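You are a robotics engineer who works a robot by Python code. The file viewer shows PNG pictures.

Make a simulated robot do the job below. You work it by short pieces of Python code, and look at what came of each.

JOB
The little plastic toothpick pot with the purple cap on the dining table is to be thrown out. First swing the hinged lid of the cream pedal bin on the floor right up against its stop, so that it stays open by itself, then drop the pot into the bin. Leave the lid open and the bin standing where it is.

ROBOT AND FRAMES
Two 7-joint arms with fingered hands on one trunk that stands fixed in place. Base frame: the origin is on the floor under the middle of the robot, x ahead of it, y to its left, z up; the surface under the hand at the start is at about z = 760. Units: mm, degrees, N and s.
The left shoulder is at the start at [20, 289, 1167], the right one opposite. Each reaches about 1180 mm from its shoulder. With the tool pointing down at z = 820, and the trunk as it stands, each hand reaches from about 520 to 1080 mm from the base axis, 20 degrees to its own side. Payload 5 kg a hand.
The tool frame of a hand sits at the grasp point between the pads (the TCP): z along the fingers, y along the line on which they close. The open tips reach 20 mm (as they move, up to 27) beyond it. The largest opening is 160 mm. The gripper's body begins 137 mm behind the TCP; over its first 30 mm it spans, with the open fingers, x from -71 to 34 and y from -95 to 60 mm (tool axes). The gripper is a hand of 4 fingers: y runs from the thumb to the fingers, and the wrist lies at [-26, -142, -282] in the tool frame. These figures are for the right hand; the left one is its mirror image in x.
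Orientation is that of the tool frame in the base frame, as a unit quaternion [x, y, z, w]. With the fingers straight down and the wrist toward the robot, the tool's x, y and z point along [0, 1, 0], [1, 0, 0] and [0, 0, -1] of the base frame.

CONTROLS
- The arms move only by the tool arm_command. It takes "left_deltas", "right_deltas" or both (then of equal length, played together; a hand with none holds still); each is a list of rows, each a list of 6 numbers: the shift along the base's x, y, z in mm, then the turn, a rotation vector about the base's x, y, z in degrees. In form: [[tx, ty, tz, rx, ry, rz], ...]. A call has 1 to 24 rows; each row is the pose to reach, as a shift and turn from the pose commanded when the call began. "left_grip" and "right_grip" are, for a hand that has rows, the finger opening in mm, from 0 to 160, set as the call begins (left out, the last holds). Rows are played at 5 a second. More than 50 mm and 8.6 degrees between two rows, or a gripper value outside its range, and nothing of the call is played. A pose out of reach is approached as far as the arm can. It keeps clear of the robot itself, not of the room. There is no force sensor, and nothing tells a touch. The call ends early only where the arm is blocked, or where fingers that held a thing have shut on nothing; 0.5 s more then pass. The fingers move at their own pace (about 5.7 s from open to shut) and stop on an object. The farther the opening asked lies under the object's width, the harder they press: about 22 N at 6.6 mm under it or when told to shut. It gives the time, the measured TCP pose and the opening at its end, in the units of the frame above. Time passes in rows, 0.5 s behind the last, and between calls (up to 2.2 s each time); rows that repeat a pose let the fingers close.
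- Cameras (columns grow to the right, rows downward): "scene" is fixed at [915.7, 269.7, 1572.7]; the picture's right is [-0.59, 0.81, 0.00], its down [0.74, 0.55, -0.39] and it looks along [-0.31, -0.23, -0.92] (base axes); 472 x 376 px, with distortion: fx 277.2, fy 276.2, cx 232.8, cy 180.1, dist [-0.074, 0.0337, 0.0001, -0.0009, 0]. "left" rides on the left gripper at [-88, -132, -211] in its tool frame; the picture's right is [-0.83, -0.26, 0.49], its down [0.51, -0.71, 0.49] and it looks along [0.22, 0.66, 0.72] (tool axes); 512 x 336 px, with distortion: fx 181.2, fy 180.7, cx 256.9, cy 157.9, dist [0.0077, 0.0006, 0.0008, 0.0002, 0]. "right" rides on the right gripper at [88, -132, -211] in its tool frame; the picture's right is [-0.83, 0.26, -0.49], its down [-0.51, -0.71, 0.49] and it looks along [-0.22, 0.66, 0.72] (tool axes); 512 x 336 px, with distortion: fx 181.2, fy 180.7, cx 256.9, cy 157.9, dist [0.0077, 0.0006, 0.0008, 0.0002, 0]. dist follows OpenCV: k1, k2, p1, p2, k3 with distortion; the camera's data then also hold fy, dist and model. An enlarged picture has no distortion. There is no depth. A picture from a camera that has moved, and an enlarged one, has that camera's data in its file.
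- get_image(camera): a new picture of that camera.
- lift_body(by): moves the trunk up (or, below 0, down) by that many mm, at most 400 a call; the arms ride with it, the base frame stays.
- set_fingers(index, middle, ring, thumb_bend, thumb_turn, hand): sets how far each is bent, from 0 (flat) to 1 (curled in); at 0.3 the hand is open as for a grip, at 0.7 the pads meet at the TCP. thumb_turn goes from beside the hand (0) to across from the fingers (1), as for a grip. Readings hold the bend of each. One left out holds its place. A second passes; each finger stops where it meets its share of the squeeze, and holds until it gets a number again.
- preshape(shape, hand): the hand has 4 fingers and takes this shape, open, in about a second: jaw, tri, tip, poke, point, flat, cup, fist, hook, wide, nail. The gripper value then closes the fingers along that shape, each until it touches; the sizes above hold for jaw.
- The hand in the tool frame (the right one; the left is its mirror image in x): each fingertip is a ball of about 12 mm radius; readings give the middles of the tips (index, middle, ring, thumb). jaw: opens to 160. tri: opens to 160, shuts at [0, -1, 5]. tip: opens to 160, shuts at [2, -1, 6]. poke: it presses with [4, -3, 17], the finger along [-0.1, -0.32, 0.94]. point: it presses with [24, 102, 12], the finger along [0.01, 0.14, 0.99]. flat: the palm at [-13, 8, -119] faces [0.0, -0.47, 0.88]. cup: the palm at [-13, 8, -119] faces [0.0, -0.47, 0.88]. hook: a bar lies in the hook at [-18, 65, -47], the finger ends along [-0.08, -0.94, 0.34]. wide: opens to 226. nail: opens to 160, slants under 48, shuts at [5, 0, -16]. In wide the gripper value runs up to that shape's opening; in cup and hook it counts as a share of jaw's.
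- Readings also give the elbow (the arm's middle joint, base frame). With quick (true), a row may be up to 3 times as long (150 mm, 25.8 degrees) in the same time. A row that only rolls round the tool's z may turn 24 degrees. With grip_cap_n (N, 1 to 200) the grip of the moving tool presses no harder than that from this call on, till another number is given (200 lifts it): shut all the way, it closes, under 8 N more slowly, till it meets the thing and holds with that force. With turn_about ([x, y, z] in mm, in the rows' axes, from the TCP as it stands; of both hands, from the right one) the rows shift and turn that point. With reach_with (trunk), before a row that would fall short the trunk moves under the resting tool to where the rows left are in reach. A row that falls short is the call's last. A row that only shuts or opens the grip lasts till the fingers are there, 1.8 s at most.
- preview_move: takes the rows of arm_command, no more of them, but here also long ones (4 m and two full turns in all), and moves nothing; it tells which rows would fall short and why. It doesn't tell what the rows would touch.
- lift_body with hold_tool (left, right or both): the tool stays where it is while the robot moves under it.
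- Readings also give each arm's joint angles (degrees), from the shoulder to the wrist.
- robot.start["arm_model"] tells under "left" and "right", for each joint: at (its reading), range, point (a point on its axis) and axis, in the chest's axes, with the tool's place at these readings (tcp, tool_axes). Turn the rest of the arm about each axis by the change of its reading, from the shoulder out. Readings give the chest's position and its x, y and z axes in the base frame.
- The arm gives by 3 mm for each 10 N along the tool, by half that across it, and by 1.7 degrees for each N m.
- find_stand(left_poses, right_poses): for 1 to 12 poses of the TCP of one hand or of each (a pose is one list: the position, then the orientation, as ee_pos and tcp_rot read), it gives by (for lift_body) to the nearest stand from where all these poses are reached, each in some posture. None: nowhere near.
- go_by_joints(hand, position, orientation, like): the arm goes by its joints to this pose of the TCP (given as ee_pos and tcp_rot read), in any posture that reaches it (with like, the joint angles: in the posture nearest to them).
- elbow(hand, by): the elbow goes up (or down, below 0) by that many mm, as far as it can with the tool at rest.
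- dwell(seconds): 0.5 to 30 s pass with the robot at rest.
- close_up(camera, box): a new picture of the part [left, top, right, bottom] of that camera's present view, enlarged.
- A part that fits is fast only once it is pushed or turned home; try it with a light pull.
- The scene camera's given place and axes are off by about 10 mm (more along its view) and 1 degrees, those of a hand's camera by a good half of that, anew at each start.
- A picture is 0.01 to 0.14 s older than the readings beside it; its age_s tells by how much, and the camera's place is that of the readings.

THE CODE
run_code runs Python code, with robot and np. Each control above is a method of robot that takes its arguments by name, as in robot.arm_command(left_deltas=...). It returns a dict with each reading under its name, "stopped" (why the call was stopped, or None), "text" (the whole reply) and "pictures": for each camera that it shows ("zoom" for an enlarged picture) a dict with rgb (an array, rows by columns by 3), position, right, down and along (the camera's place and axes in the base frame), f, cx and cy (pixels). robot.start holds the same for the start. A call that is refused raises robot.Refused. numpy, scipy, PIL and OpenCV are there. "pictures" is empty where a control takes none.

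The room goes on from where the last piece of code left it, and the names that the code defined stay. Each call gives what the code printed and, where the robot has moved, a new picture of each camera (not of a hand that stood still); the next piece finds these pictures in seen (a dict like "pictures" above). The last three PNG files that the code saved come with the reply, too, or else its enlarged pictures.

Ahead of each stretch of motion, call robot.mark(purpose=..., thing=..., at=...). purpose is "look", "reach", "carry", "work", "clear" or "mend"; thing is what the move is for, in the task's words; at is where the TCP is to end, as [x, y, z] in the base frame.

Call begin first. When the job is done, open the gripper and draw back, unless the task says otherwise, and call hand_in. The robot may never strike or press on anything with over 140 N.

Request:
begin()

```text
The code runs in /workdir/runs/start0.
time: 0.0
left_ee_pos: [635.3, 532.6, 950.3]
left_tcp_rot: [0.707, 0.707, -0.001, 0.0]
left_finger_gap: 159.4
left_shape: jaw
left_bend: [0.3, 0.3, 0.3, 0.3, 0.97]
left_fingertips: [[-10.3, 90.8, 4.8], [18.6, 91.6, 5.9], [47.7, 92.7, 0.4], [-0.2, -92.6, 2.7]]
left_joint angles: [158.7, 29.6, -14.3, 110.9, -24.3, -6.7, -8.8]
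left_elbow: [191.7, 517.2, 1513.6]
right_ee_pos: [641.0, -79.4, 1002.6]
right_tcp_rot: [0.708, 0.707, 0.0, 0.002]
right_finger_gap: 159.8
right_shape: jaw
right_bend: [0.3, 0.3, 0.3, 0.3, 0.97]
right_fingertips: [[11.3, 90.5, 4.9], [-19.2, 92.0, 6.0], [-47.7, 92.3, -0.3], [0.6, -93.4, 3.3]]
right_joint angles: [160.8, -21.4, 8.4, 114.6, 36.9, -8.3, -13.8]
right_elbow: [188.5, -121.9, 1547.9]
trunk travel left (down, up): [-169.0, 521.0]
chest position: [-4.0, 12.8, 1170.7]
chest axes: [[1.0, 0.0002, 0.0025], [-0.0002, 0.9999, -0.0104], [-0.0025, 0.0104, 0.9999]]
at 0 s; pictures: scene, right, left
```

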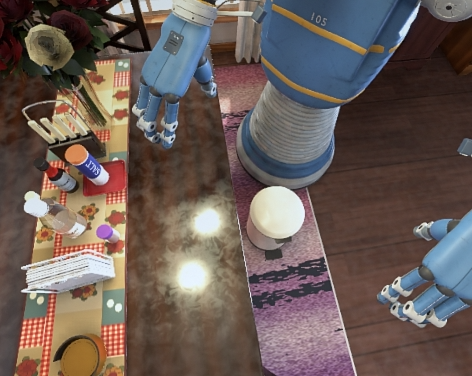

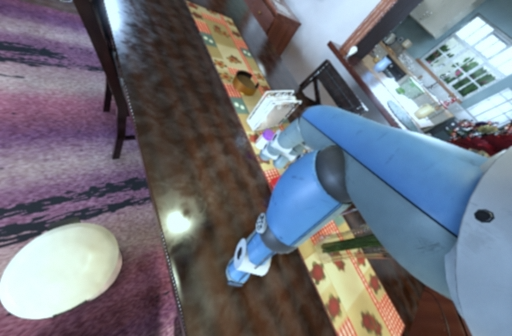

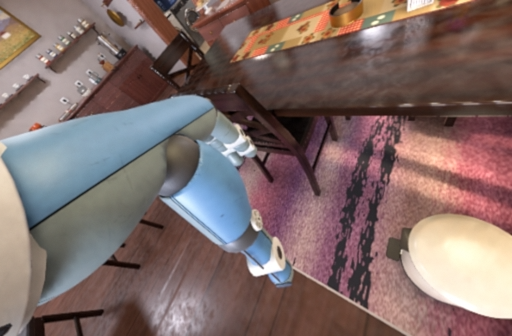

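```python
import json
from PIL import Image
s=robot.start
print(s.keys())
print(json.dumps(s['arm_model'],default=str))
for k,p in s['pictures'].items():
    print(k,{a:b for a,b in p.items() if a!='rgb'})
z1=robot.close_up(camera='scene',box=[230,175,330,275])
z2=robot.close_up(camera='scene',box=[70,195,150,265])
z3=robot.close_up(camera='left',box=[372,196,512,336])
for z in (z1,z2,z3):
    print({a:(b if a!='rgb' else b.shape) for a,b in z['pictures']['zoom'].items()})
```

```text
dict_keys(['stopped', 'text', 'time', 'left_ee_pos', 'left_tcp_rot', 'left_finger_gap', 'left_shape', 'left_bend', 'left_fingertips', 'left_joint angles', 'left_elbow', 'right_ee_pos', 'right_tcp_rot', 'right_finger_gap', 'right_shape', 'right_bend', 'right_fingertips', 'right_joint angles', 'right_elbow', 'trunk travel left (down, up)', 'chest position', 'chest axes', 'pictures', 'arm_model'])
{"left": {"at": [158.66, 29.63, -14.33, 110.94, -24.26, -6.68, -8.78], "range": [[-66.0, 170.0], [-23.0, 147.0], [-147.0, 147.0], [2.0, 144.0], [-164.0, 164.0], [-115.0, 115.0], [-172.0, 172.0]], "point": [[22.9, 196.1, -0.9], [22.9, 276.9, -0.1], [65.6, 342.1, 109.1], [195.0, 501.8, 347.8], [306.6, 524.5, 272.3], [499.2, 533.4, 68.4], [532.1, 534.3, 24.4]], "axis": [[0.0, -0.9999, -0.0104], [-0.9305, -0.0038, 0.3663], [-0.3184, -0.4859, -0.814], [-0.4057, 0.8459, -0.3462], [-0.6864, -0.0318, 0.7265], [0.122, -0.9899, 0.0718], [-0.5984, -0.0156, 0.801]], "slides": [false, false, false, false, false, false, false], "tcp": [640.4, 512.5, -214.6], "tool_axes": [[0.0003, 0.9998, 0.0197], [1.0, -0.0002, -0.0043], [-0.0043, 0.0197, -0.9998]]}, "right": {"at": [160.84, -21.37, 8.39, 114.61, 36.86, -8.33, -13.78], "range": [[-66.0, 170.0], [-23.0, 147.0], [-147.0, 147.0], [2.0, 144.0], [-164.0, 164.0], [-115.0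, 115.0], [-172.0, 172.0]], "point": [[22.9, -220.4, -5.3], [22.9, -301.2, -6.1], [64.2, -253.6, 112.3], [192.3, -137.5, 375.6], [308.3, -127.1, 304.3], [506.1, -132.9, 105.3], [539.0, -132.1, 61.2]], "axis": [[0.0, -0.9999, -0.0104], [0.9438, 0.0034, -0.3305], [0.3078, 0.3551, 0.8827], [-0.2568, 0.9243, -0.2823], [0.7048, -0.0208, -0.7091], [-0.1912, -0.9681, -0.1617], [0.5983, 0.0156, -0.8011]], "slides": [false, false, false, false, false, false, false], "tcp": [647.3, -101.0, -176.7], "tool_axes": [[0.0003, 0.9998, 0.0197], [1.0, -0.0003, -0.0044], [-0.0044, 0.0197, -0.9998]]}}
scene {'position': array([ 915.7,  269.7, 1572.7]), 'right': array([-0.5933,  0.805 ,  0.    ]), 'down': array([ 0.7423,  0.5471, -0.3868]), 'along': array([-0.3114, -0.2295, -0.9222]), 'f': 277.2, 'cx': 232.8, 'cy': 180.1, 'fy': 276.2, 'dist': array([-0.074 ,  0.0337,  0.0001, -0.0009,  0.    ]), 'model': 'radial', 'age_s': 0.074}
right {'position': array([ 510.7,    7.6, 1212.3]), 'right': array([ 0.259 , -0.8339,  0.4873]), 'down': array([-0.7093, -0.5067, -0.4901]), 'along': array([ 0.6556, -0.2187, -0.7228]), 'f': 181.2, 'cx': 256.9, 'cy': 157.9, 'fy': 180.7, 'dist': array([0.0077, 0.0006, 0.0008, 0.0002, 0.    ]), 'model': 'radial', 'age_s': 0.026}
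left {'position': array([ 504.5,  445.1, 1161.9]), 'right': array([-0.259 , -0.8344, -0.4865]), 'down': array([-0.7091,  0.5063, -0.4908]), 'along': array([ 0.6557,  0.2179, -0.7228]), 'f': 181.2, 'cx': 256.9, 'cy': 157.9, 'fy': 180.7, 'dist': array([0.0077, 0.0006, 0.0008, 0.0002, 0.    ]), 'model': 'radial', 'age_s': 0.031}
{'position': array([ 915.7,  269.7, 1572.7]), 'right': array([-0.5933,  0.805 ,  0.    ]), 'down': array([ 0.7423,  0.5471, -0.3868]), 'along': array([-0.3114, -0.2295, -0.9222]), 'f': 1022.6, 'cx': 58.5, 'cy': 18.9, 'age_s': 0.074, 'rgb': (376, 472, 3)}
{'position': array([ 915.7,  269.7, 1572.7]), 'right': array([-0.5933,  0.805 ,  0.    ]), 'down': array([ 0.7423,  0.5471, -0.3868]), 'along': array([-0.3114, -0.2295, -0.9222]), 'f': 1440.7, 'cx': 886.4, 'cy': -78.2, 'age_s': 0.074, 'rgb': (376, 472, 3)}
{'position': array([ 504.5,  445.1, 1161.9]), 'right': array([-0.259 , -0.8344, -0.4865]), 'down': array([-0.7091,  0.5063, -0.4908]), 'along': array([ 0.6557,  0.2179, -0.7228]), 'f': 434.3, 'cx': -147.1, 'cy': -89.3, 'age_s': 0.031, 'rgb': (333, 512, 3)}
at 0 s; pictures: 002_zoom.png, 003_zoom.png, 004_zoom.png
```

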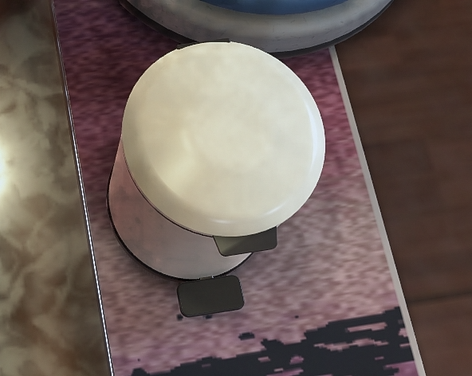

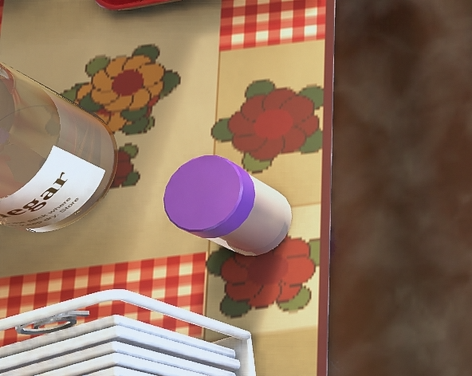

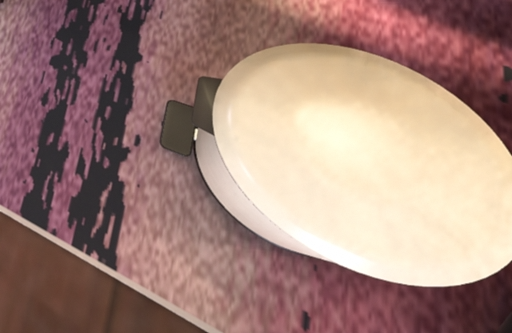

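```python
import cv2
from scipy.spatial.transform import Rotation as Rot
def ray(p,u,v):
    if 'dist' in p and p['dist'] is not None:
        K=np.array([[p['f'],0,p['cx']],[0,p.get('fy',p['f']),p['cy']],[0,0,1]])
        x,y=cv2.undistortPoints(np.array([[[u,v]]],float),K,np.array(p['dist']))[0,0]
    else:
        x,y=(u-p['cx'])/p['f'],(v-p['cy'])/p.get('fy',p['f'])
    d=np.array(p['along'])+x*np.array(p['right'])+y*np.array(p['down'])
    return np.array(p['position'],float),d/np.linalg.norm(d)
def onz(p,u,v,z):
    o,d=ray(p,u,v); return o+d*(z-o[2])/d[2]
def tri(*rs):
    A=np.zeros((3,3));b=np.zeros(3)
    for o,d in rs:
        M=np.eye(3)-np.outer(d,d);A+=M;b+=M@o
    x=np.linalg.solve(A,b)
    return x,[float(np.linalg.norm(np.cross(x-o,d))) for o,d in rs]
def proj(p,X):
    X=np.atleast_2d(np.array(X,float))-p['position']
    z=X@p['along'];x=X@p['right']/z;y=X@p['down']/z
    if 'dist' in p:
        k1,k2,p1,p2,k3=p['dist'];r2=x*x+y*y;k=1+k1*r2+k2*r2**2+k3*r2**3
        x,y=x*k+2*p1*x*y+p2*(r2+2*x*x),y*k+p1*(r2+2*y*y)+2*p2*x*y
    return np.c_[p['cx']+p['f']*x,p['cy']+p.get('fy',p['f'])*y]
def zoom(cam,box,name=None,sc=2):
    p=robot.close_up(camera=cam,box=box)['pictures']['zoom']
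    if name:
        im=Image.fromarray(p['rgb']); im.resize((im.width*sc,im.height*sc),Image.LANCZOS).save(name)
    return p
S0=s['pictures']
Zs=zoom('scene',[236,180,320,264],'a.png')
Zl=zoom('left',[372,206,512,326],'b.png')
Zr=zoom('right',[0,215,140,325],'c.png')
for z in (Zs,Zl,Zr): print({a:(b if a!='rgb' else b.shape) for a,b in z.items()})
```

```text
{'position': array([ 915.7,  269.7, 1572.7]), 'right': array([-0.5933,  0.805 ,  0.    ]), 'down': array([ 0.7423,  0.5471, -0.3868]), 'along': array([-0.3114, -0.2295, -0.9222]), 'f': 1220.0, 'cx': 34.1, 'cy': 0.3, 'age_s': 0.074, 'rgb': (376, 472, 3)}
{'position': array([ 504.5,  445.1, 1161.9]), 'right': array([-0.259 , -0.8344, -0.4865]), 'down': array([-0.7091,  0.5063, -0.4908]), 'along': array([ 0.6557,  0.2179, -0.7228]), 'f': 505.7, 'cx': -252.0, 'cy': -131.5, 'age_s': 0.031, 'rgb': (333, 512, 3)}
{'position': array([ 510.7,    7.6, 1212.3]), 'right': array([ 0.259 , -0.8339,  0.4873]), 'down': array([-0.7093, -0.5067, -0.4901]), 'along': array([ 0.6556, -0.2187, -0.7228]), 'f': 550.6, 'cx': 814.9, 'cy': -170.0, 'age_s': 0.026, 'rgb': (333, 512, 3)}
at 0 s; pictures: a.png, b.png, c.png
```

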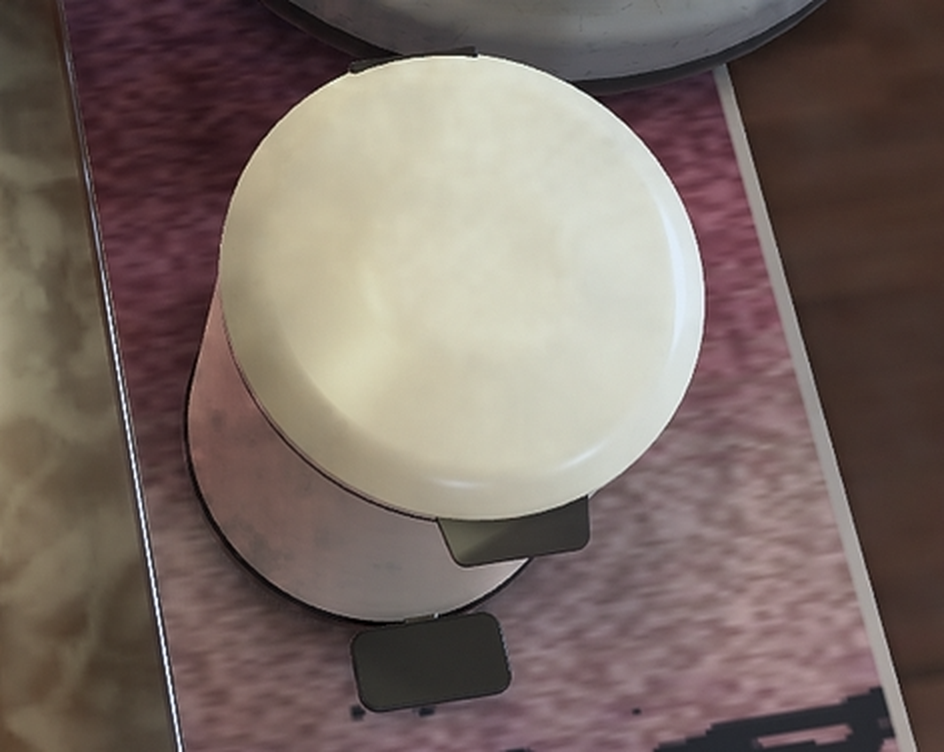

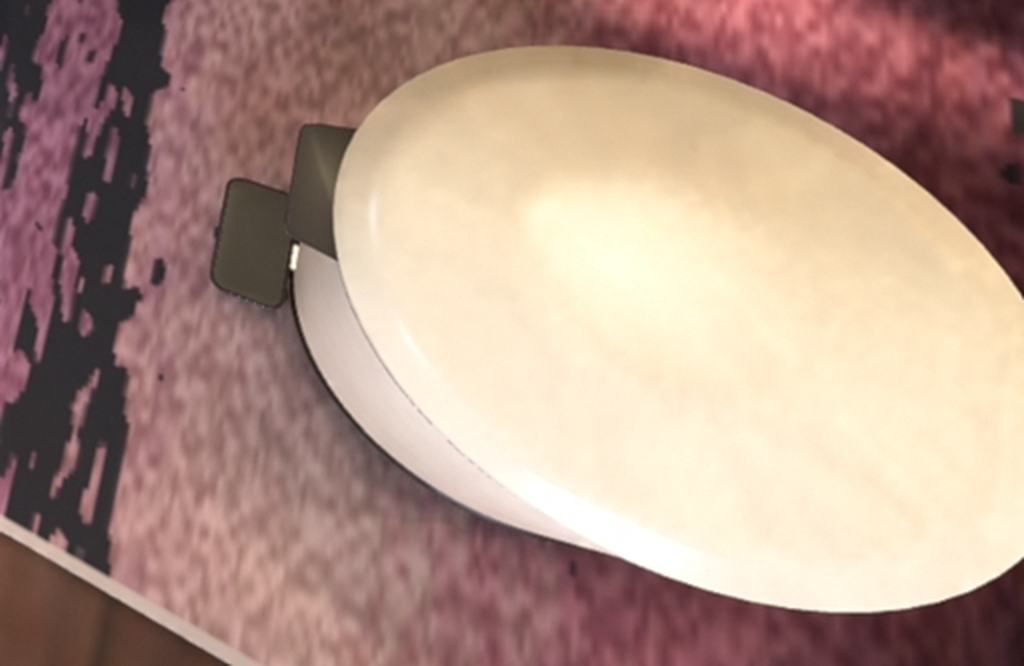

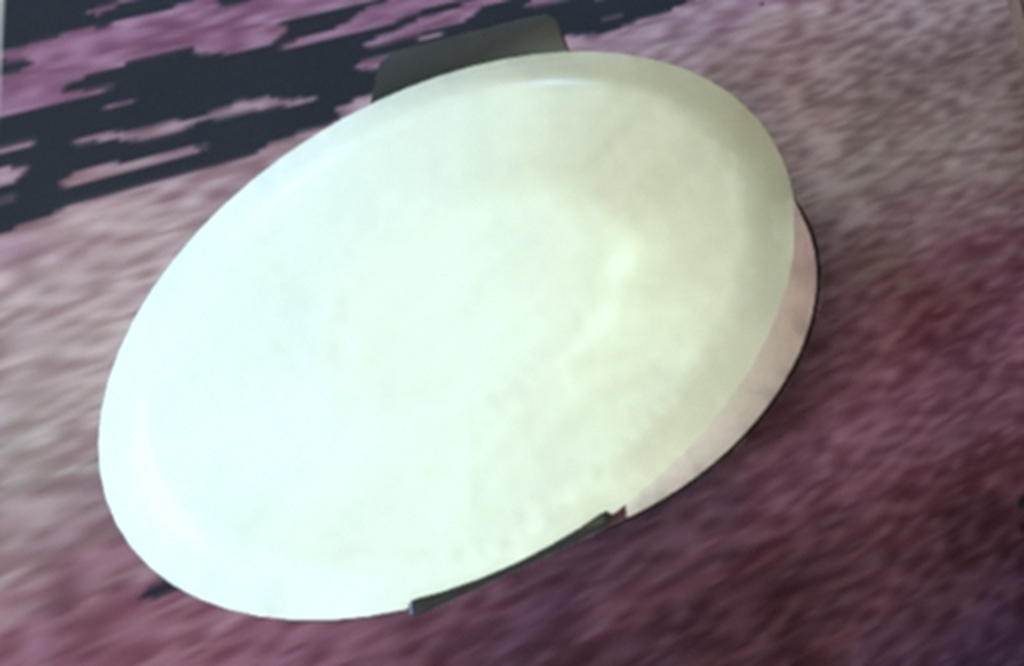

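```python
def r2(p,u,v,sc=2): return ray(p,(u+.5)/sc-.5,(v+.5)/sc-.5)
def onz2(p,u,v,z,sc=2): return onz(p,(u+.5)/sc-.5,(v+.5)/sc-.5,z)
np.set_printoptions(precision=1,suppress=True)
for n,a,b,c in [('outT',(459,567),(301,123),(553,14)),('outO',(589,548),(285,235),(383,54)),('baseT',(437,519),(354,128),(569,50)),('baseO',(589,496),(337,260),(371,102))]:
    print(n,tri(r2(Zs,*a),r2(Zl,*b),r2(Zr,*c)), tri(r2(Zl,*b),r2(Zr,*c)))
print('hT',tri(r2(Zs,349,68),r2(Zr,607,514)))
print('hO',tri(r2(Zs,476,50),r2(Zr,411,608)))
print('ped',tri(r2(Zs,359,713),r2(Zl,229,176)),tri(r2(Zs,513,690),r2(Zl,208,283)))
def circ(P):
    P=np.array(P)[:,:2];A=np.c_[2*P,np.ones(len(P))];x=np.linalg.lstsq(A,(P**2).sum(1),rcond=None)[0]
    r=np.sqrt(x[2]+x[0]**2+x[1]**2);return x[:2],round(r,1),round(np.std(np.linalg.norm(P-x[:2],axis=1)),2)
ls=[(219,280),(240,185),(300,105),(450,56),(600,97),(680,195),(704,290),(680,400),(600,490),(480,520),(340,480),(255,395)]
ll=[(333,210),(370,110),(450,62),(560,45),(700,65),(850,135),(1000,262),(1000,574),(860,612),(700,588),(500,485),(380,350)]
lr=[(98,440),(150,290),(260,168),(420,82),(600,52),(730,90),(795,220),(750,370),(640,495),(320,620),(170,588),(115,520)]
for z in (300,350,400,420,440,460):
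    print(z,[circ([onz2(p,u,v,z) for u,v in L]) for p,L in ((Zs,ls),(Zl,ll),(Zr,lr))])
print('base',circ([onz2(Zs,u,v,10) for u,v in [(197,350),(184,420),(200,510),(250,578),(330,618),(480,603),(530,565)]]))
Zp=zoom('scene',[60,150,160,300],'a.png')
Zpr=zoom('right',[235,105,305,165],'b.png')
Zt=zoom('scene',[0,0,260,376],'c.png',3)
```

```text
outT (array([623.9, 291.7, 329.7]), [10.896568114342218, 9.795041006456703, 1.5293889907517944]) (array([620.1, 285.6, 343.7]), [2.346881358334438, 2.346881358334409])
outO (array([575.7, 340.3, 328.1]), [10.582566248077454, 10.90350091433827, 1.3817745558716574]) (array([572.1, 333.4, 344.8]), [3.7078902301303582, 3.70789023013036])
baseT (array([610.5, 270. , 333.1]), [10.770720143999476, 9.844198575567594, 1.1742119460417924]) (array([606.6, 264.4, 347.7]), [2.293527375092405, 2.2935273750920877])
baseO (array([554.5, 325.7, 332. ]), [10.997883931004566, 10.627586638934794, 1.3348255913900389]) (array([551.4, 318.9, 347.7]), [3.2052507498523357, 3.2052507498525777])
hT (array([431.6, 103.5, 312.6]), [1.7419617058787833, 1.7419617058787937])
hO (array([379.5, 153.6, 308.1]), [2.3017844567684955, 2.301784456768417])
ped (array([656.5, 300.8, -19.1]), [9.921083275050579, 9.921083275050547]) (array([589.4, 370. ,  -7.1]), [10.4867641073056, 10.486764107305554])
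300 [(array([490.2, 220.3]), np.float64(130.5), np.float64(1.1)), (array([489.1, 190.6]), np.float64(134.8), np.float64(0.73)), (array([495.8, 217.8]), np.float64(133.0), np.float64(0.72))]
350 [(array([506.9, 222.3]), np.float64(125.4), np.float64(1.06)), (array([490. , 205.4]), np.float64(127.0), np.float64(0.69)), (array([496.7, 206.3]), np.float64(125.7), np.float64(0.68))]
400 [(array([523.6, 224.2]), np.float64(120.3), np.float64(1.02)), (array([490.9, 220.2]), np.float64(119.2), np.float64(0.65)), (array([497.5, 194.8]), np.float64(118.4), np.float64(0.64))]
420 [(array([530.3, 225. ]), np.float64(118.2), np.float64(1.0)), (array([491.3, 226.1]), np.float64(116.0), np.float64(0.63)), (array([497.8, 190.2]), np.float64(115.5), np.float64(0.63))]
440 [(array([537. , 225.8]), np.float64(116.2), np.float64(0.98)), (array([491.6, 232. ]), np.float64(112.9), np.float64(0.61)), (array([498.1, 185.6]), np.float64(112.6), np.float64(0.61))]
460 [(array([543.7, 226.5]), np.float64(114.1), np.float64(0.96)), (array([492. , 237.9]), np.float64(109.8), np.float64(0.6)), (array([498.4, 181. ]), np.float64(109.7), np.float64(0.59))]
base (array([511.2, 219.4]), np.float64(126.3), np.float64(0.97))
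at 0 s; pictures: a.png, b.png, c.png
```

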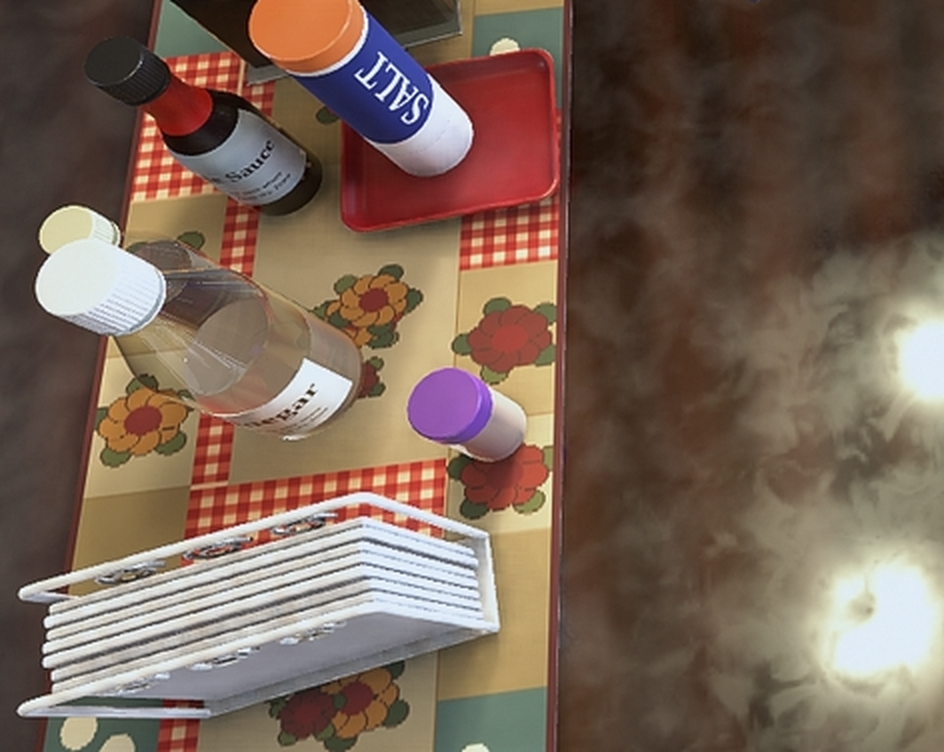

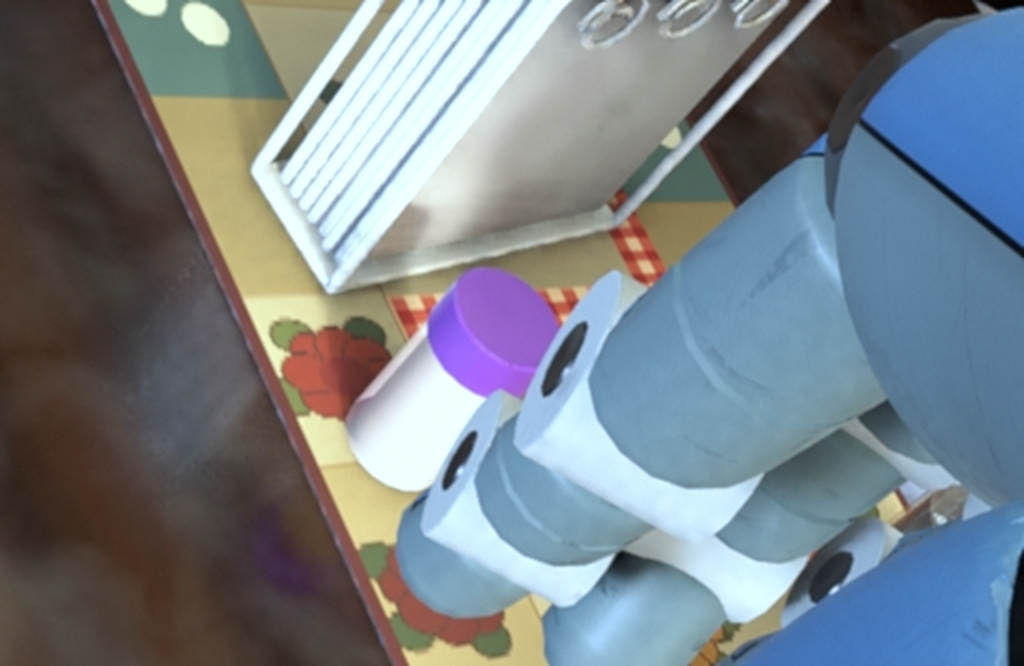

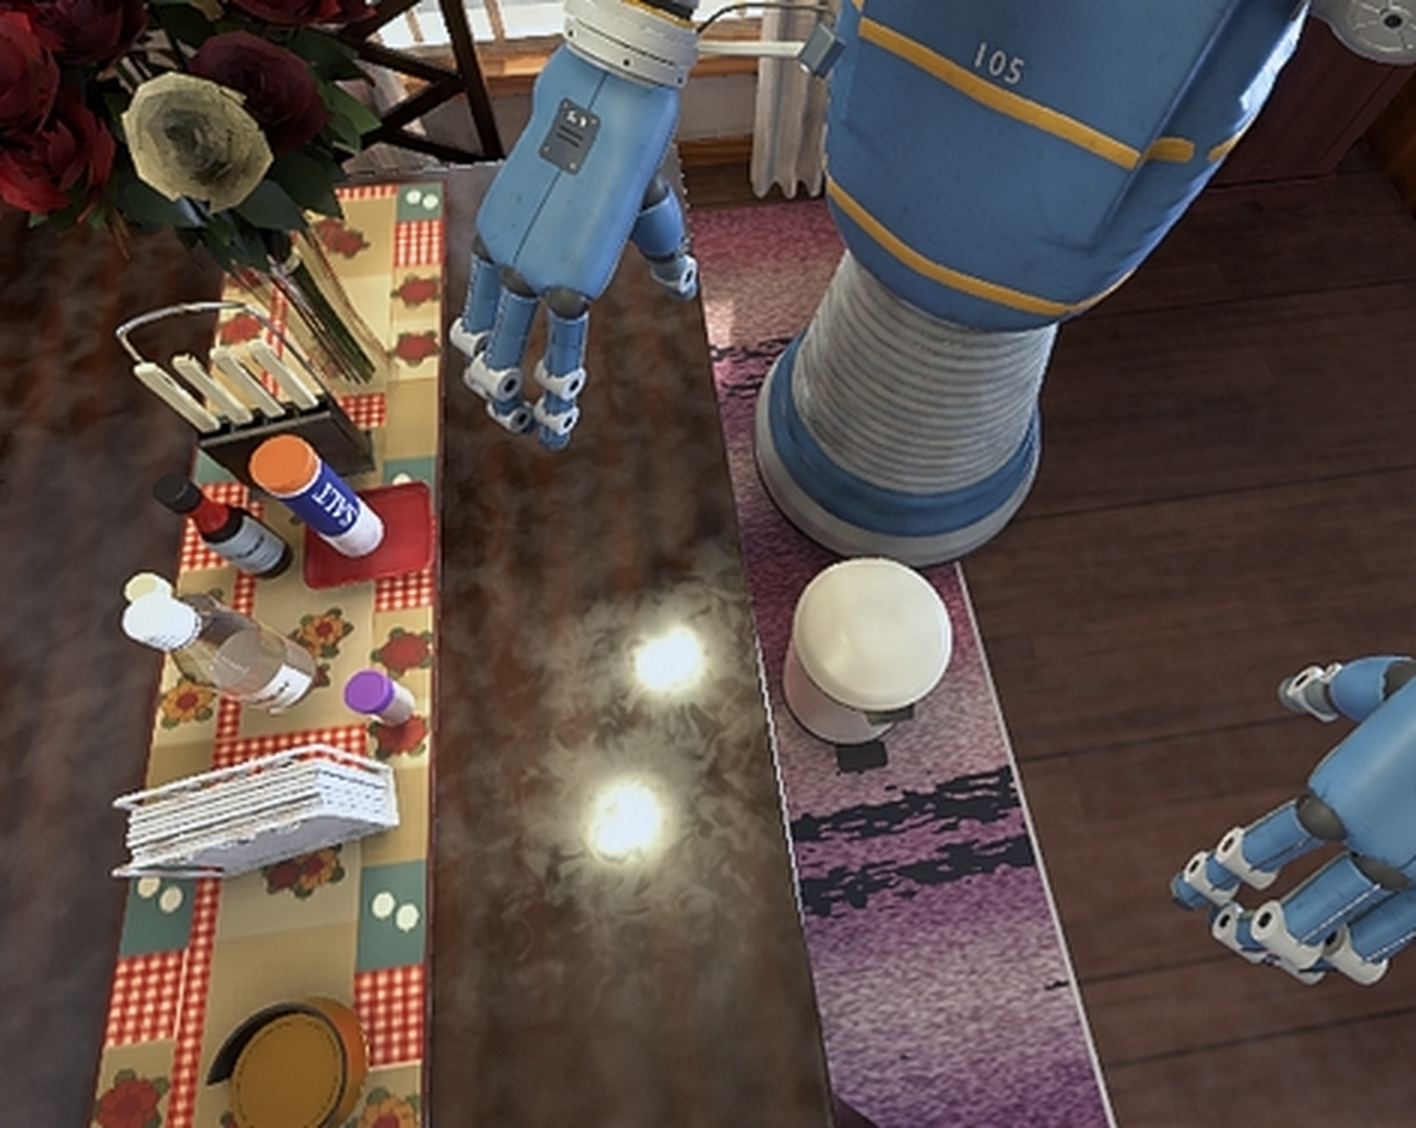

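```python
for uv in [(681,165),(720,420),(765,700),(836,1125)]:
    print('edge',onz2(Zt,*uv,760,3))
for uv in [(300,116),(400,116),(500,116)]:
    print('edgeL',onz(S0['left'],*uv,760),onz(S0['left'],*uv,730))
for uv in [(135,130),(160,230),(183,330)]:
    print('edgeR',onz(S0['right'],*uv,760))
print('cap',tri(r2(Zp,445,403),r2(Zpr,507,317)))
print('flower',tri(r2(Zp,507,462),r2(Zpr,332,372)))
print('holder corner',tri(r2(Zp,491,533),r2(Zpr,331,292)),tri(r2(Zp,498,631),r2(Zpr,252,172)))
print('runner corner',tri(r2(Zp,447,459),r2(Zpr,390,297)))
for n,uv,z in [('capL',(407,405),835),('capR',(482,403),835),('capc',(445,403),835),('base',(490,426),762),('vin',(300,382),762),('vincap',(85,283),1000),('salt',(425,130),765),('holdtop1',(360,494),880),('holdtop2',(380,597),880),('holdb1',(491,533),762),('holdb2',(498,631),762)]:
    print(n,onz2(Zp,*uv,z))
print('robot base',circ([onz2(Zt,u,v,0,3) for u,v in [(755,450),(775,505),(830,555),(950,563),(1005,525),(1040,450)]]))
ZL1=zoom('left',[180,60,400,220],'a.png')
ZL2=zoom('left',[300,100,512,336],'b.png')
ZR2=zoom('right',[0,100,220,336],'c.png')
```

```text
edge [ 240.5 -336.9  760. ]
edge [533.3 -48.3 760. ]
edge [770. 188. 760.]
edge [1026.   446.9  760. ]
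edgeL [925.2 390.9 760. ] [956.6 386.8 730. ]
edgeL [754.3 220.3 760. ] [772.9 203.6 730. ]
edgeL [657.4 124.2 760. ] [668.9 100.2 730. ]
edgeR [785.3 202.  760. ]
edgeR [601.4  17.  760. ]
edgeR [ 472.3 -110.   760. ]
cap (array([ 999.6, -121.8,  814.3]), [3.5541718543279424, 3.554171854327953])
flower (array([1008.9,  -95. ,  747.1]), [0.20948066407068977, 0.20948066407073193])
holder corner (array([1046.2,  -79.7,  741.9]), [4.690100948151291, 4.690100948151221]) (array([1083.6,  -36.7,  737.5]), [3.9491443724696773, 3.949144372469601])
runner corner (array([1022.9, -102.1,  781.4]), [6.783352523932362, 6.78335252393238])
capL [1009.8 -123.3  835. ]
capR [984.5 -90.8 835. ]
capc [ 996.6 -107.3  835. ]
base [ 998.2 -112.4  762. ]
vin [1048.1 -225.3  762. ]
vincap [1036.  -191.2 1000. ]
salt [ 886.8 -286.9  765. ]
holdtop1 [1049.3  -84.6  880. ]
holdtop2 [1077.2  -39.1  880. ]
holdb1 [1041.8  -66.4  762. ]
holdb2 [1077.5  -23.7  762. ]
robot base (array([-22.5,  -1.5]), np.float64(320.7), np.float64(5.45))
at 0 s; pictures: a.png, b.png, c.png
```

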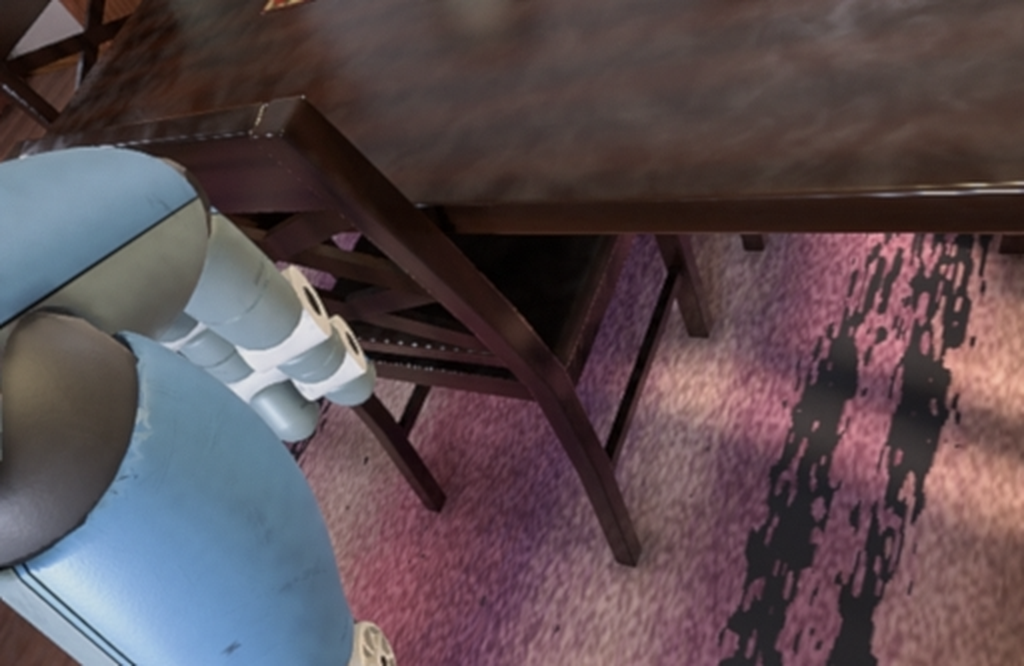

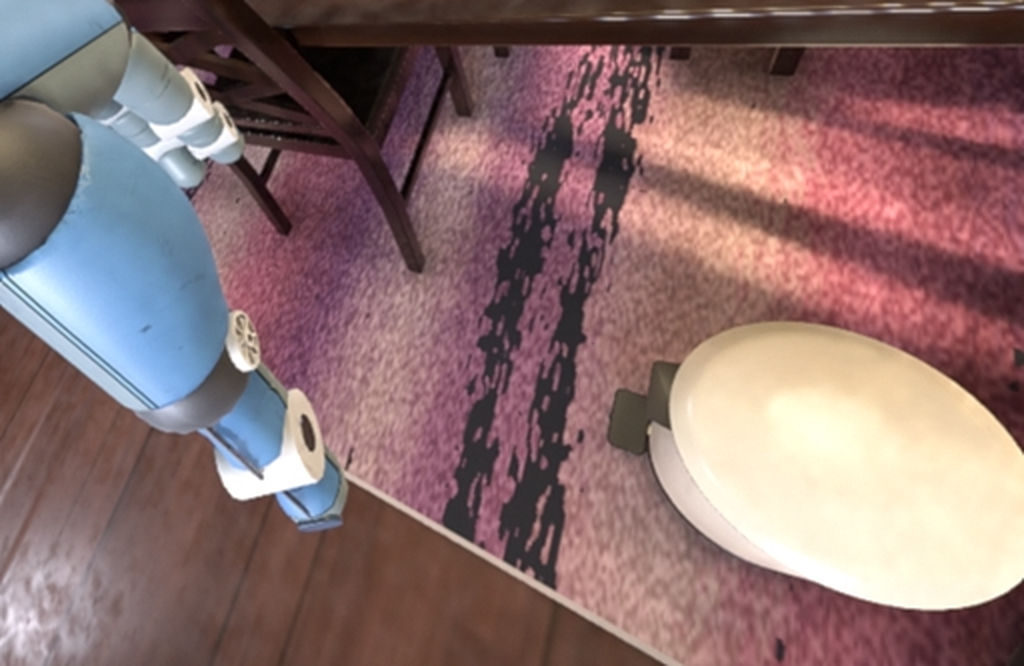

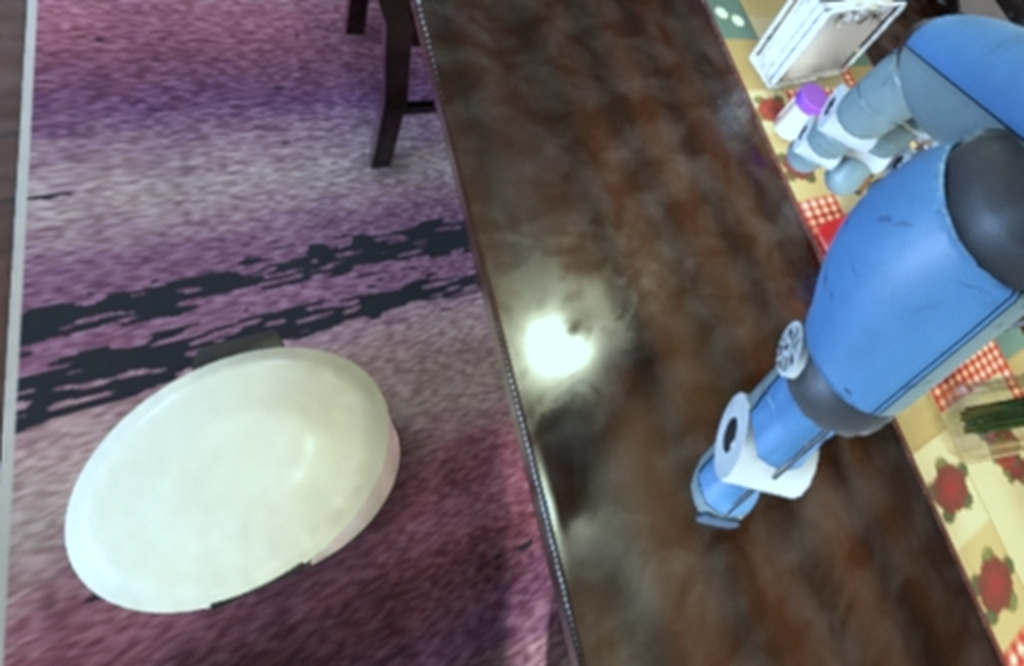

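```python
print('chair foot',onz2(ZL1,628,563,5),onz2(ZR2,381,165,5))
def axdist(o,d):
    t=-(o[:2]@d[:2])/(d[:2]@d[:2]);return o+t*d
for uv in [(845,250),(1057,325),(826,150),(840,20),(1200,200),(1290,50),(795,400)]:
    print(uv,axdist(*r2(Zt,*uv,3)))
from scipy.spatial.transform import Slerp
e1=np.array([1,1,0])/2**.5; e2=np.array([1,-1,0])/2**.5; ez=np.array([0,0,1.])
def frame(y,z):
    y=np.array(y,float);z=np.array(z,float);y/=np.linalg.norm(y);z=z-y*(y@z);z/=np.linalg.norm(z)
    return Rot.from_matrix(np.c_[np.cross(y,z),y,z])
def Rhook(b,d=e1):
    b=np.radians(b);return frame(d*np.cos(b)-ez*np.sin(b),-ez*np.cos(b)-d*np.sin(b))
cmd={h:(np.array(s[h+'_ee_pos'],float),Rot.from_quat(s[h+'_tcp_rot'])) for h in('left','right')}
def rows(h,poses):
    p0,R0=cmd[h]
    return [[float(x) for x in np.r_[p-p0,(R*R0.inv()).as_rotvec(degrees=True)]] for p,R in poses]
H=np.array([402,116,345.])
tipT=np.array([18,35,-16.])
for b in (10,20,30):
    R=Rhook(b);P=[(H+e1*320+ez*30-R.apply(tipT),R)]
    for a in range(0,121,15):
        a=np.radians(a);u=e1*np.cos(a)+ez*np.sin(a);n=-e1*np.sin(a)+ez*np.cos(a)
        P.append((H+u*265-n*15-R.apply(tipT),R))
    print(b,robot.preview_move(left_deltas=rows('left',P))['text'])
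def Rpot(yaw,phi):
    y=np.array([np.cos(np.radians(yaw)),np.sin(np.radians(yaw)),0]);f=np.cross(ez,y)
    return frame(y,f*np.sin(np.radians(phi))-ez*np.cos(np.radians(phi)))
for yaw in(-70,-80,-90):
  for phi in (25,35,45):
    R=Rpot(yaw,phi);g=np.array([998,-115,805.])
    print(yaw,phi,robot.preview_move(right_deltas=rows('right',[(g-R.apply([0,0,90]),R),(g,R),(g+[-20,10,80],R)]))['text'])
```

```text
chair foot [1000.3  495.8    5. ] [1008.9  477.4    5. ]
(845, 250) [  75.  -150.1  574.1]
(1057, 325) [-16.1 191.1 550.9]
(826, 150) [ 106.1 -187.8  767.4]
(840, 20) [ 106.5 -188.3  948.5]
(1200, 200) [ -1.2 265.6 856. ]
(1290, 50) [  -3.6  256.9 1037.4]
(795, 400) [ 110.5 -192.5  142.6]
10 every row is in reach
left fingertips at the last pose, as now bent (base frame): [[376.0, 46.0, 551.0], [355.0, 68.0, 550.0], [336.0, 90.0, 556.0], [240.0, -74.0, 585.0]]
20 every row is in reach
left fingertips at the last pose, as now bent (base frame): [[371.0, 42.0, 543.0], [351.0, 63.0, 541.0], [332.0, 86.0, 547.0], [242.0, -72.0, 607.0]]
30 every row is in reach
left fingertips at the last pose, as now bent (base frame): [[366.0, 36.0, 535.0], [345.0, 58.0, 534.0], [327.0, 81.0, 539.0], [246.0, -68.0, 629.0]]
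-70 25 every row is in reach
right fingertips at the last pose, as now bent (base frame): [[1023.0, -189.0, 882.0], [998.0, -199.0, 868.0], [971.0, -209.0, 861.0], [949.0, -19.0, 880.0]]
-70 35 every row is in reach
right fingertips at the last pose, as now bent (base frame): [[1023.0, -189.0, 884.0], [1001.0, -198.0, 866.0], [975.0, -208.0, 854.0], [950.0, -19.0, 880.0]]
-70 45 every row is in reach
right fingertips at the last pose, as now bent (base frame): [[1022.0, -189.0, 886.0], [1003.0, -197.0, 864.0], [980.0, -206.0, 848.0], [950.0, -19.0, 880.0]]
-80 25 right hand would fall short: row 2 (row 2: the arm is stretched; short by 15.0 mm and 0.0 degrees; another posture of the arm reaches the last pose; with reach_with the robot looks for a place from which the rows are in reach)
right fingertips at the last pose, as now bent (base frame): [[1008.0, -195.0, 882.0], [982.0, -200.0, 868.0], [954.0, -206.0, 861.0], [965.0, -15.0, 880.0]]
-80 35 every row is in reach
right fingertips at the last pose, as now bent (base frame): [[1008.0, -195.0, 884.0], [985.0, -200.0, 866.0], [958.0, -206.0, 854.0], [966.0, -15.0, 880.0]]
-80 45 every row is in reach
right fingertips at the last pose, as now bent (base frame): [[1007.0, -195.0, 886.0], [987.0, -199.0, 864.0], [963.0, -205.0, 848.0], [966.0, -15.0, 880.0]]
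-90 25 right hand would fall short: row 2, 3 (row 2: the arm is stretched; short by 79.0 mm and 0.0 degrees; no clear posture reaches the last pose from here; it does with the tool turned by [19.0, -21.0, 9.0] degrees about the base axes; with reach_with the robot looks for a place from which the rows are in reach)
right fingertips at the last pose, as now bent (base frame): [[992.0, -198.0, 882.0], [966.0, -199.0, 868.0], [937.0, -200.0, 861.0], [981.0, -14.0, 880.0]]
-90 35 right hand would fall short: row 2 (row 2: the arm is stretched; short by 8.0 mm and 0.0 degrees; another posture of the arm reaches the last pose; with reach_with the robot looks for a place from which the rows are in reach)
right fingertips at the last pose, as now bent (base frame): [[992.0, -198.0, 884.0], [968.0, -199.0, 866.0], [941.0, -200.0, 854.0], [982.0, -14.0, 880.0]]
-90 45 every row is in reach
right fingertips at the last pose, as now bent (base frame): [[992.0, -198.0, 886.0], [971.0, -199.0, 864.0], [947.0, -200.0, 848.0], [982.0, -14.0, 880.0]]
at 0 s; pictures: scene
```

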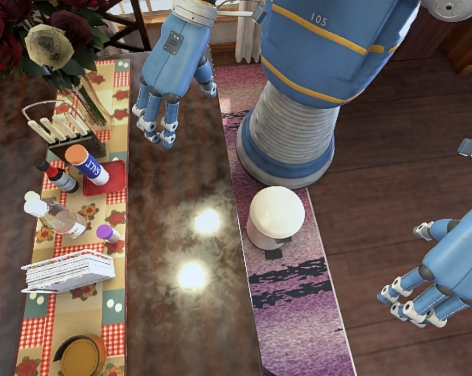

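```python
robot.mark(purpose='reach',thing='hinged lid of the cream pedal bin',at=[610,325,340])
r=robot.preshape(shape='hook',hand='left')
print(r['text'])
```

```text
time: 1.6
left_ee_pos: [635.5, 532.2, 951.6]
left_tcp_rot: [0.707, 0.707, 0.0, 0.001]
left_finger_gap: 39.9
left_shape: hook
left_bend: [0.59, 0.48, 0.52, 0.34, 0.15]
left_fingertips: [[-14.0, 54.1, -25.6], [18.0, 64.2, -13.1], [49.1, 57.6, -21.5], [-79.1, 77.5, -66.4]]
left_joint angles: [158.7, 29.6, -14.3, 110.9, -24.2, -6.7, -8.7]
left_elbow: [191.7, 517.2, 1513.6]
right_ee_pos: [642.0, -79.7, 1001.5]
right_tcp_rot: [0.708, 0.707, 0.001, 0.002]
right_finger_gap: 159.8
right_shape: jaw
right_bend: [0.3, 0.3, 0.3, 0.3, 0.97]
right_fingertips: [[11.3, 90.5, 4.9], [-19.2, 92.0, 6.0], [-47.7, 92.3, -0.3], [0.6, -93.4, 3.3]]
right_joint angles: [160.8, -21.4, 8.4, 114.6, 36.9, -8.3, -13.8]
right_elbow: [188.5, -121.9, 1547.9]
trunk travel left (down, up): [-169.0, 521.0]
chest position: [-4.0, 12.4, 1170.7]
chest axes: [[1.0, 0.0, 0.0026], [0.0, 0.9999, -0.0104], [-0.0026, 0.0104, 0.9999]]
at 2 s; pictures: scene, left
```

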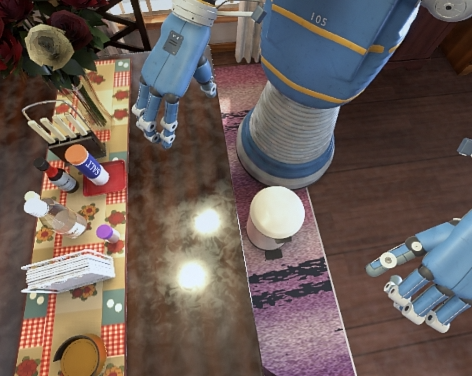

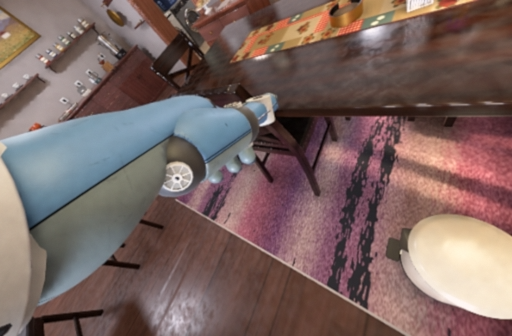

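```python
r=robot.get_image(camera='left');print(r['text'])
F1=zoom('left',[180,110,290,200],'a.png')
F2=zoom('scene',[355,225,472,340],'b.png')
F3=zoom('scene',[120,70,230,160],'c.png')
print(robot.preview_move(left_deltas=[[0,0,0,0,0,0]])['text'])
```

```text
taken
every row is in reach
left fingertips at the last pose, as now bent (base frame): [[691.0, 517.0, 975.0], [701.0, 549.0, 963.0], [694.0, 581.0, 971.0], [714.0, 452.0, 1016.0]]
at 2 s; pictures: scene, a.png, b.png, c.png
```

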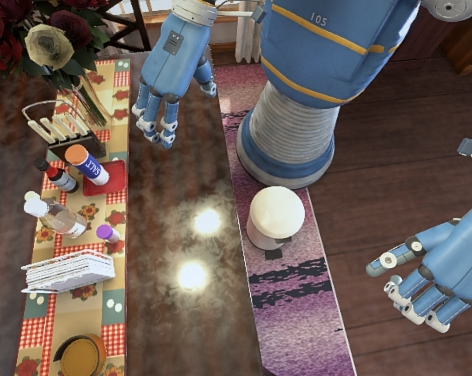

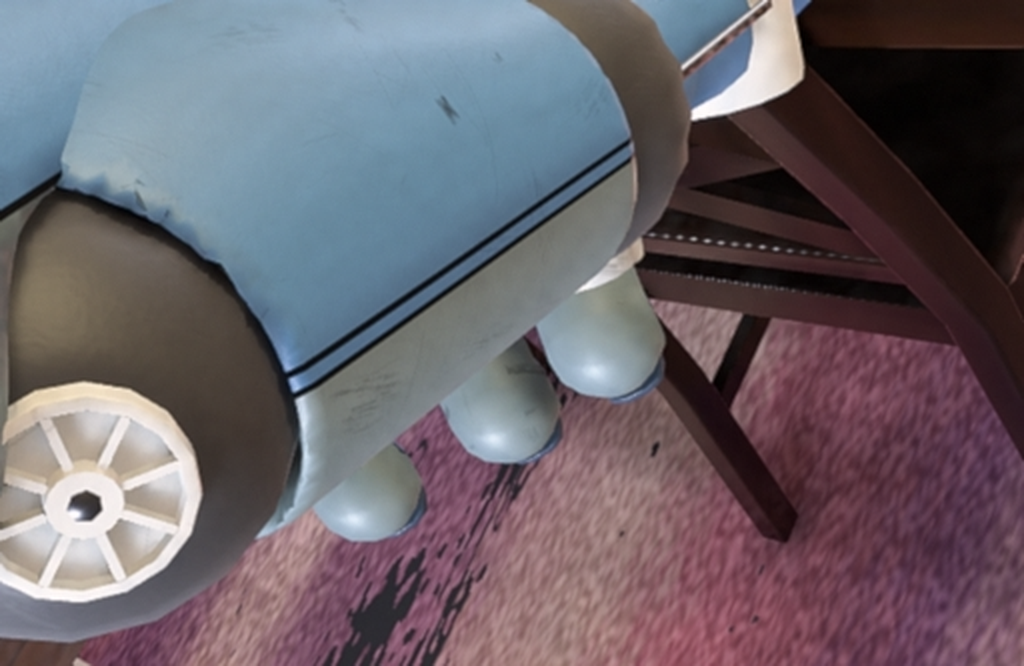

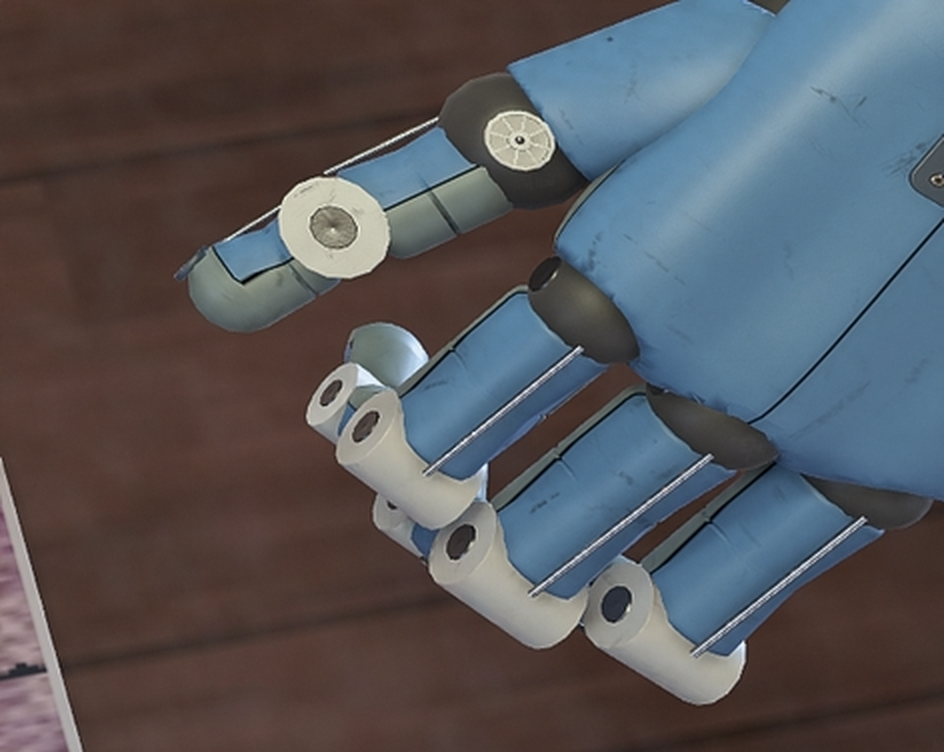

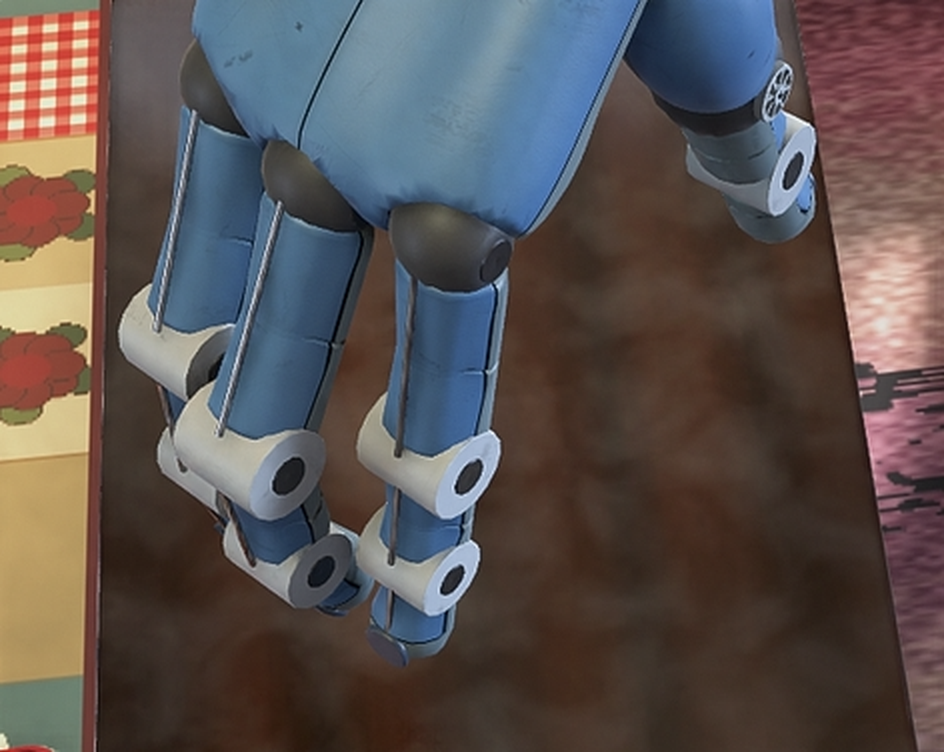

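```python
L1=seen['left']
def ease(n,a=3,b=3):
    v=np.array([min(1,(i+1)/(a+1),(n-i)/(b+1)) for i in range(n)]);return np.cumsum(v)/v.sum()
def line(A,B,ts):
    sl=Slerp([0,1],Rot.concatenate([A[1],B[1]]))
    return [(A[0]+(B[0]-A[0])*t,sl(min(1,t))) for t in ts]
def steps(h,P):
    Q=[cmd[h]]+P
    return max(np.linalg.norm(b[0]-a[0]) for a,b in zip(Q,Q[1:])),max(np.degrees((b[1]*a[1].inv()).magnitude()) for a,b in zip(Q,Q[1:]))
def show(r,h):
    print('stopped',r['stopped'],'t',r['time'])
    for k in('ee_pos','tcp_rot','finger_gap','fingertips','bend','joint angles','elbow'): print(' ',k,r[h+'_'+k])
def go(h,P,**kw):
    print('steps',len(P),steps(h,P),'aim',P[-1][0])
    rw=rows(h,P)
    pv=robot.preview_move(**{h+'_deltas':rw})['text']
    assert 'every row is in reach' in pv,pv
    r=robot.arm_command(**{h+'_deltas':rw},**kw)
    cmd[h]=P[-1] if r['stopped'] is None else (np.array(r[h+'_ee_pos']),Rot.from_quat(r[h+'_tcp_rot']))
    show(r,h);return r
def tips(r,h): return np.array(r[h+'_ee_pos'])+Rot.from_quat(r[h+'_tcp_rot']).apply(np.array(r[h+'_fingertips']))
C=np.array([494,207,0.]);idxT=np.array([-14,54.5,-25.])
R=Rhook(20)
tgt=C+e1*180+e2*18+ez*322-R.apply(idxT)
robot.mark(purpose='reach',thing='hinged lid of the cream pedal bin',at=[float(x) for x in tgt])
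rA=go('left',line(cmd['left'],(tgt,R),ease(19,3,4)))
print(tips(rA,'left'))
```

```text
steps 19 (np.float64(43.898783542382574), np.float64(3.1605333706252123)) aim [581.8 289.2 317.1]
stopped None t 6.8
  ee_pos [582.9, 287.3, 315.5]
  tcp_rot [0.376, 0.91, -0.159, -0.068]
  finger_gap 39.9
  fingertips [[-14.0, 54.1, -25.6], [17.6, 60.5, -16.3], [50.4, 50.0, -23.3], [-80.2, 77.1, -66.2]]
  bend [0.59, 0.52, 0.58, 0.34, 0.13]
  joint angles [74.9, -13.1, -18.7, 68.8, 37.9, 1.9, 25.4]
  elbow [433.1, 200.3, 1018.5]
[[634.9 319.6 321.1]
 [614.5 343.9 310.3]
 [586.1 361.8 320.6]
 [706.9 297.8 351.1]]
at 7 s; pictures: scene, left
```

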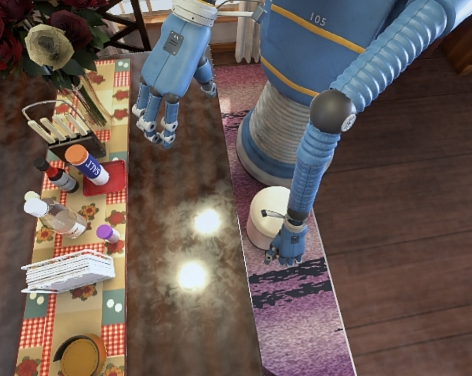

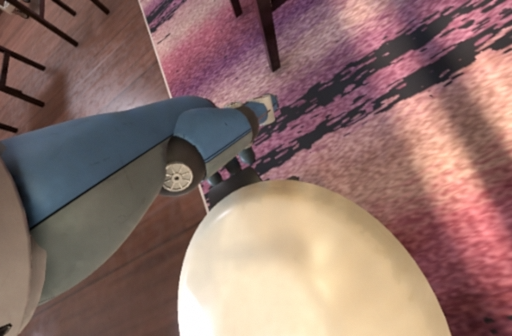

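```python
LA=seen['left']
A1=zoom('left',[190,135,290,220],'a.png')
A2=zoom('scene',[240,200,320,280],'b.png')
A3=zoom('right',[0,170,140,280],'c.png')
print({a:b for a,b in A1.items() if a!='rgb'})
print(robot.preview_move(left_deltas=[[0,0,0,0,0,0]])['text'])
```

```text
{'position': array([608.9, 186.5, 556.7]), 'right': array([ 0.3, -0.9, -0.4]), 'down': array([-0.9, -0.2, -0.2]), 'along': array([ 0.1,  0.4, -0.9]), 'f': 709.0, 'cx': 322.0, 'cy': 89.7, 'age_s': 0.051}
every row is in reach
left fingertips at the last pose, as now bent (base frame): [[635.0, 320.0, 322.0], [614.0, 344.0, 311.0], [587.0, 362.0, 322.0], [707.0, 298.0, 352.0]]
at 7 s; pictures: scene, a.png, b.png, c.png
```

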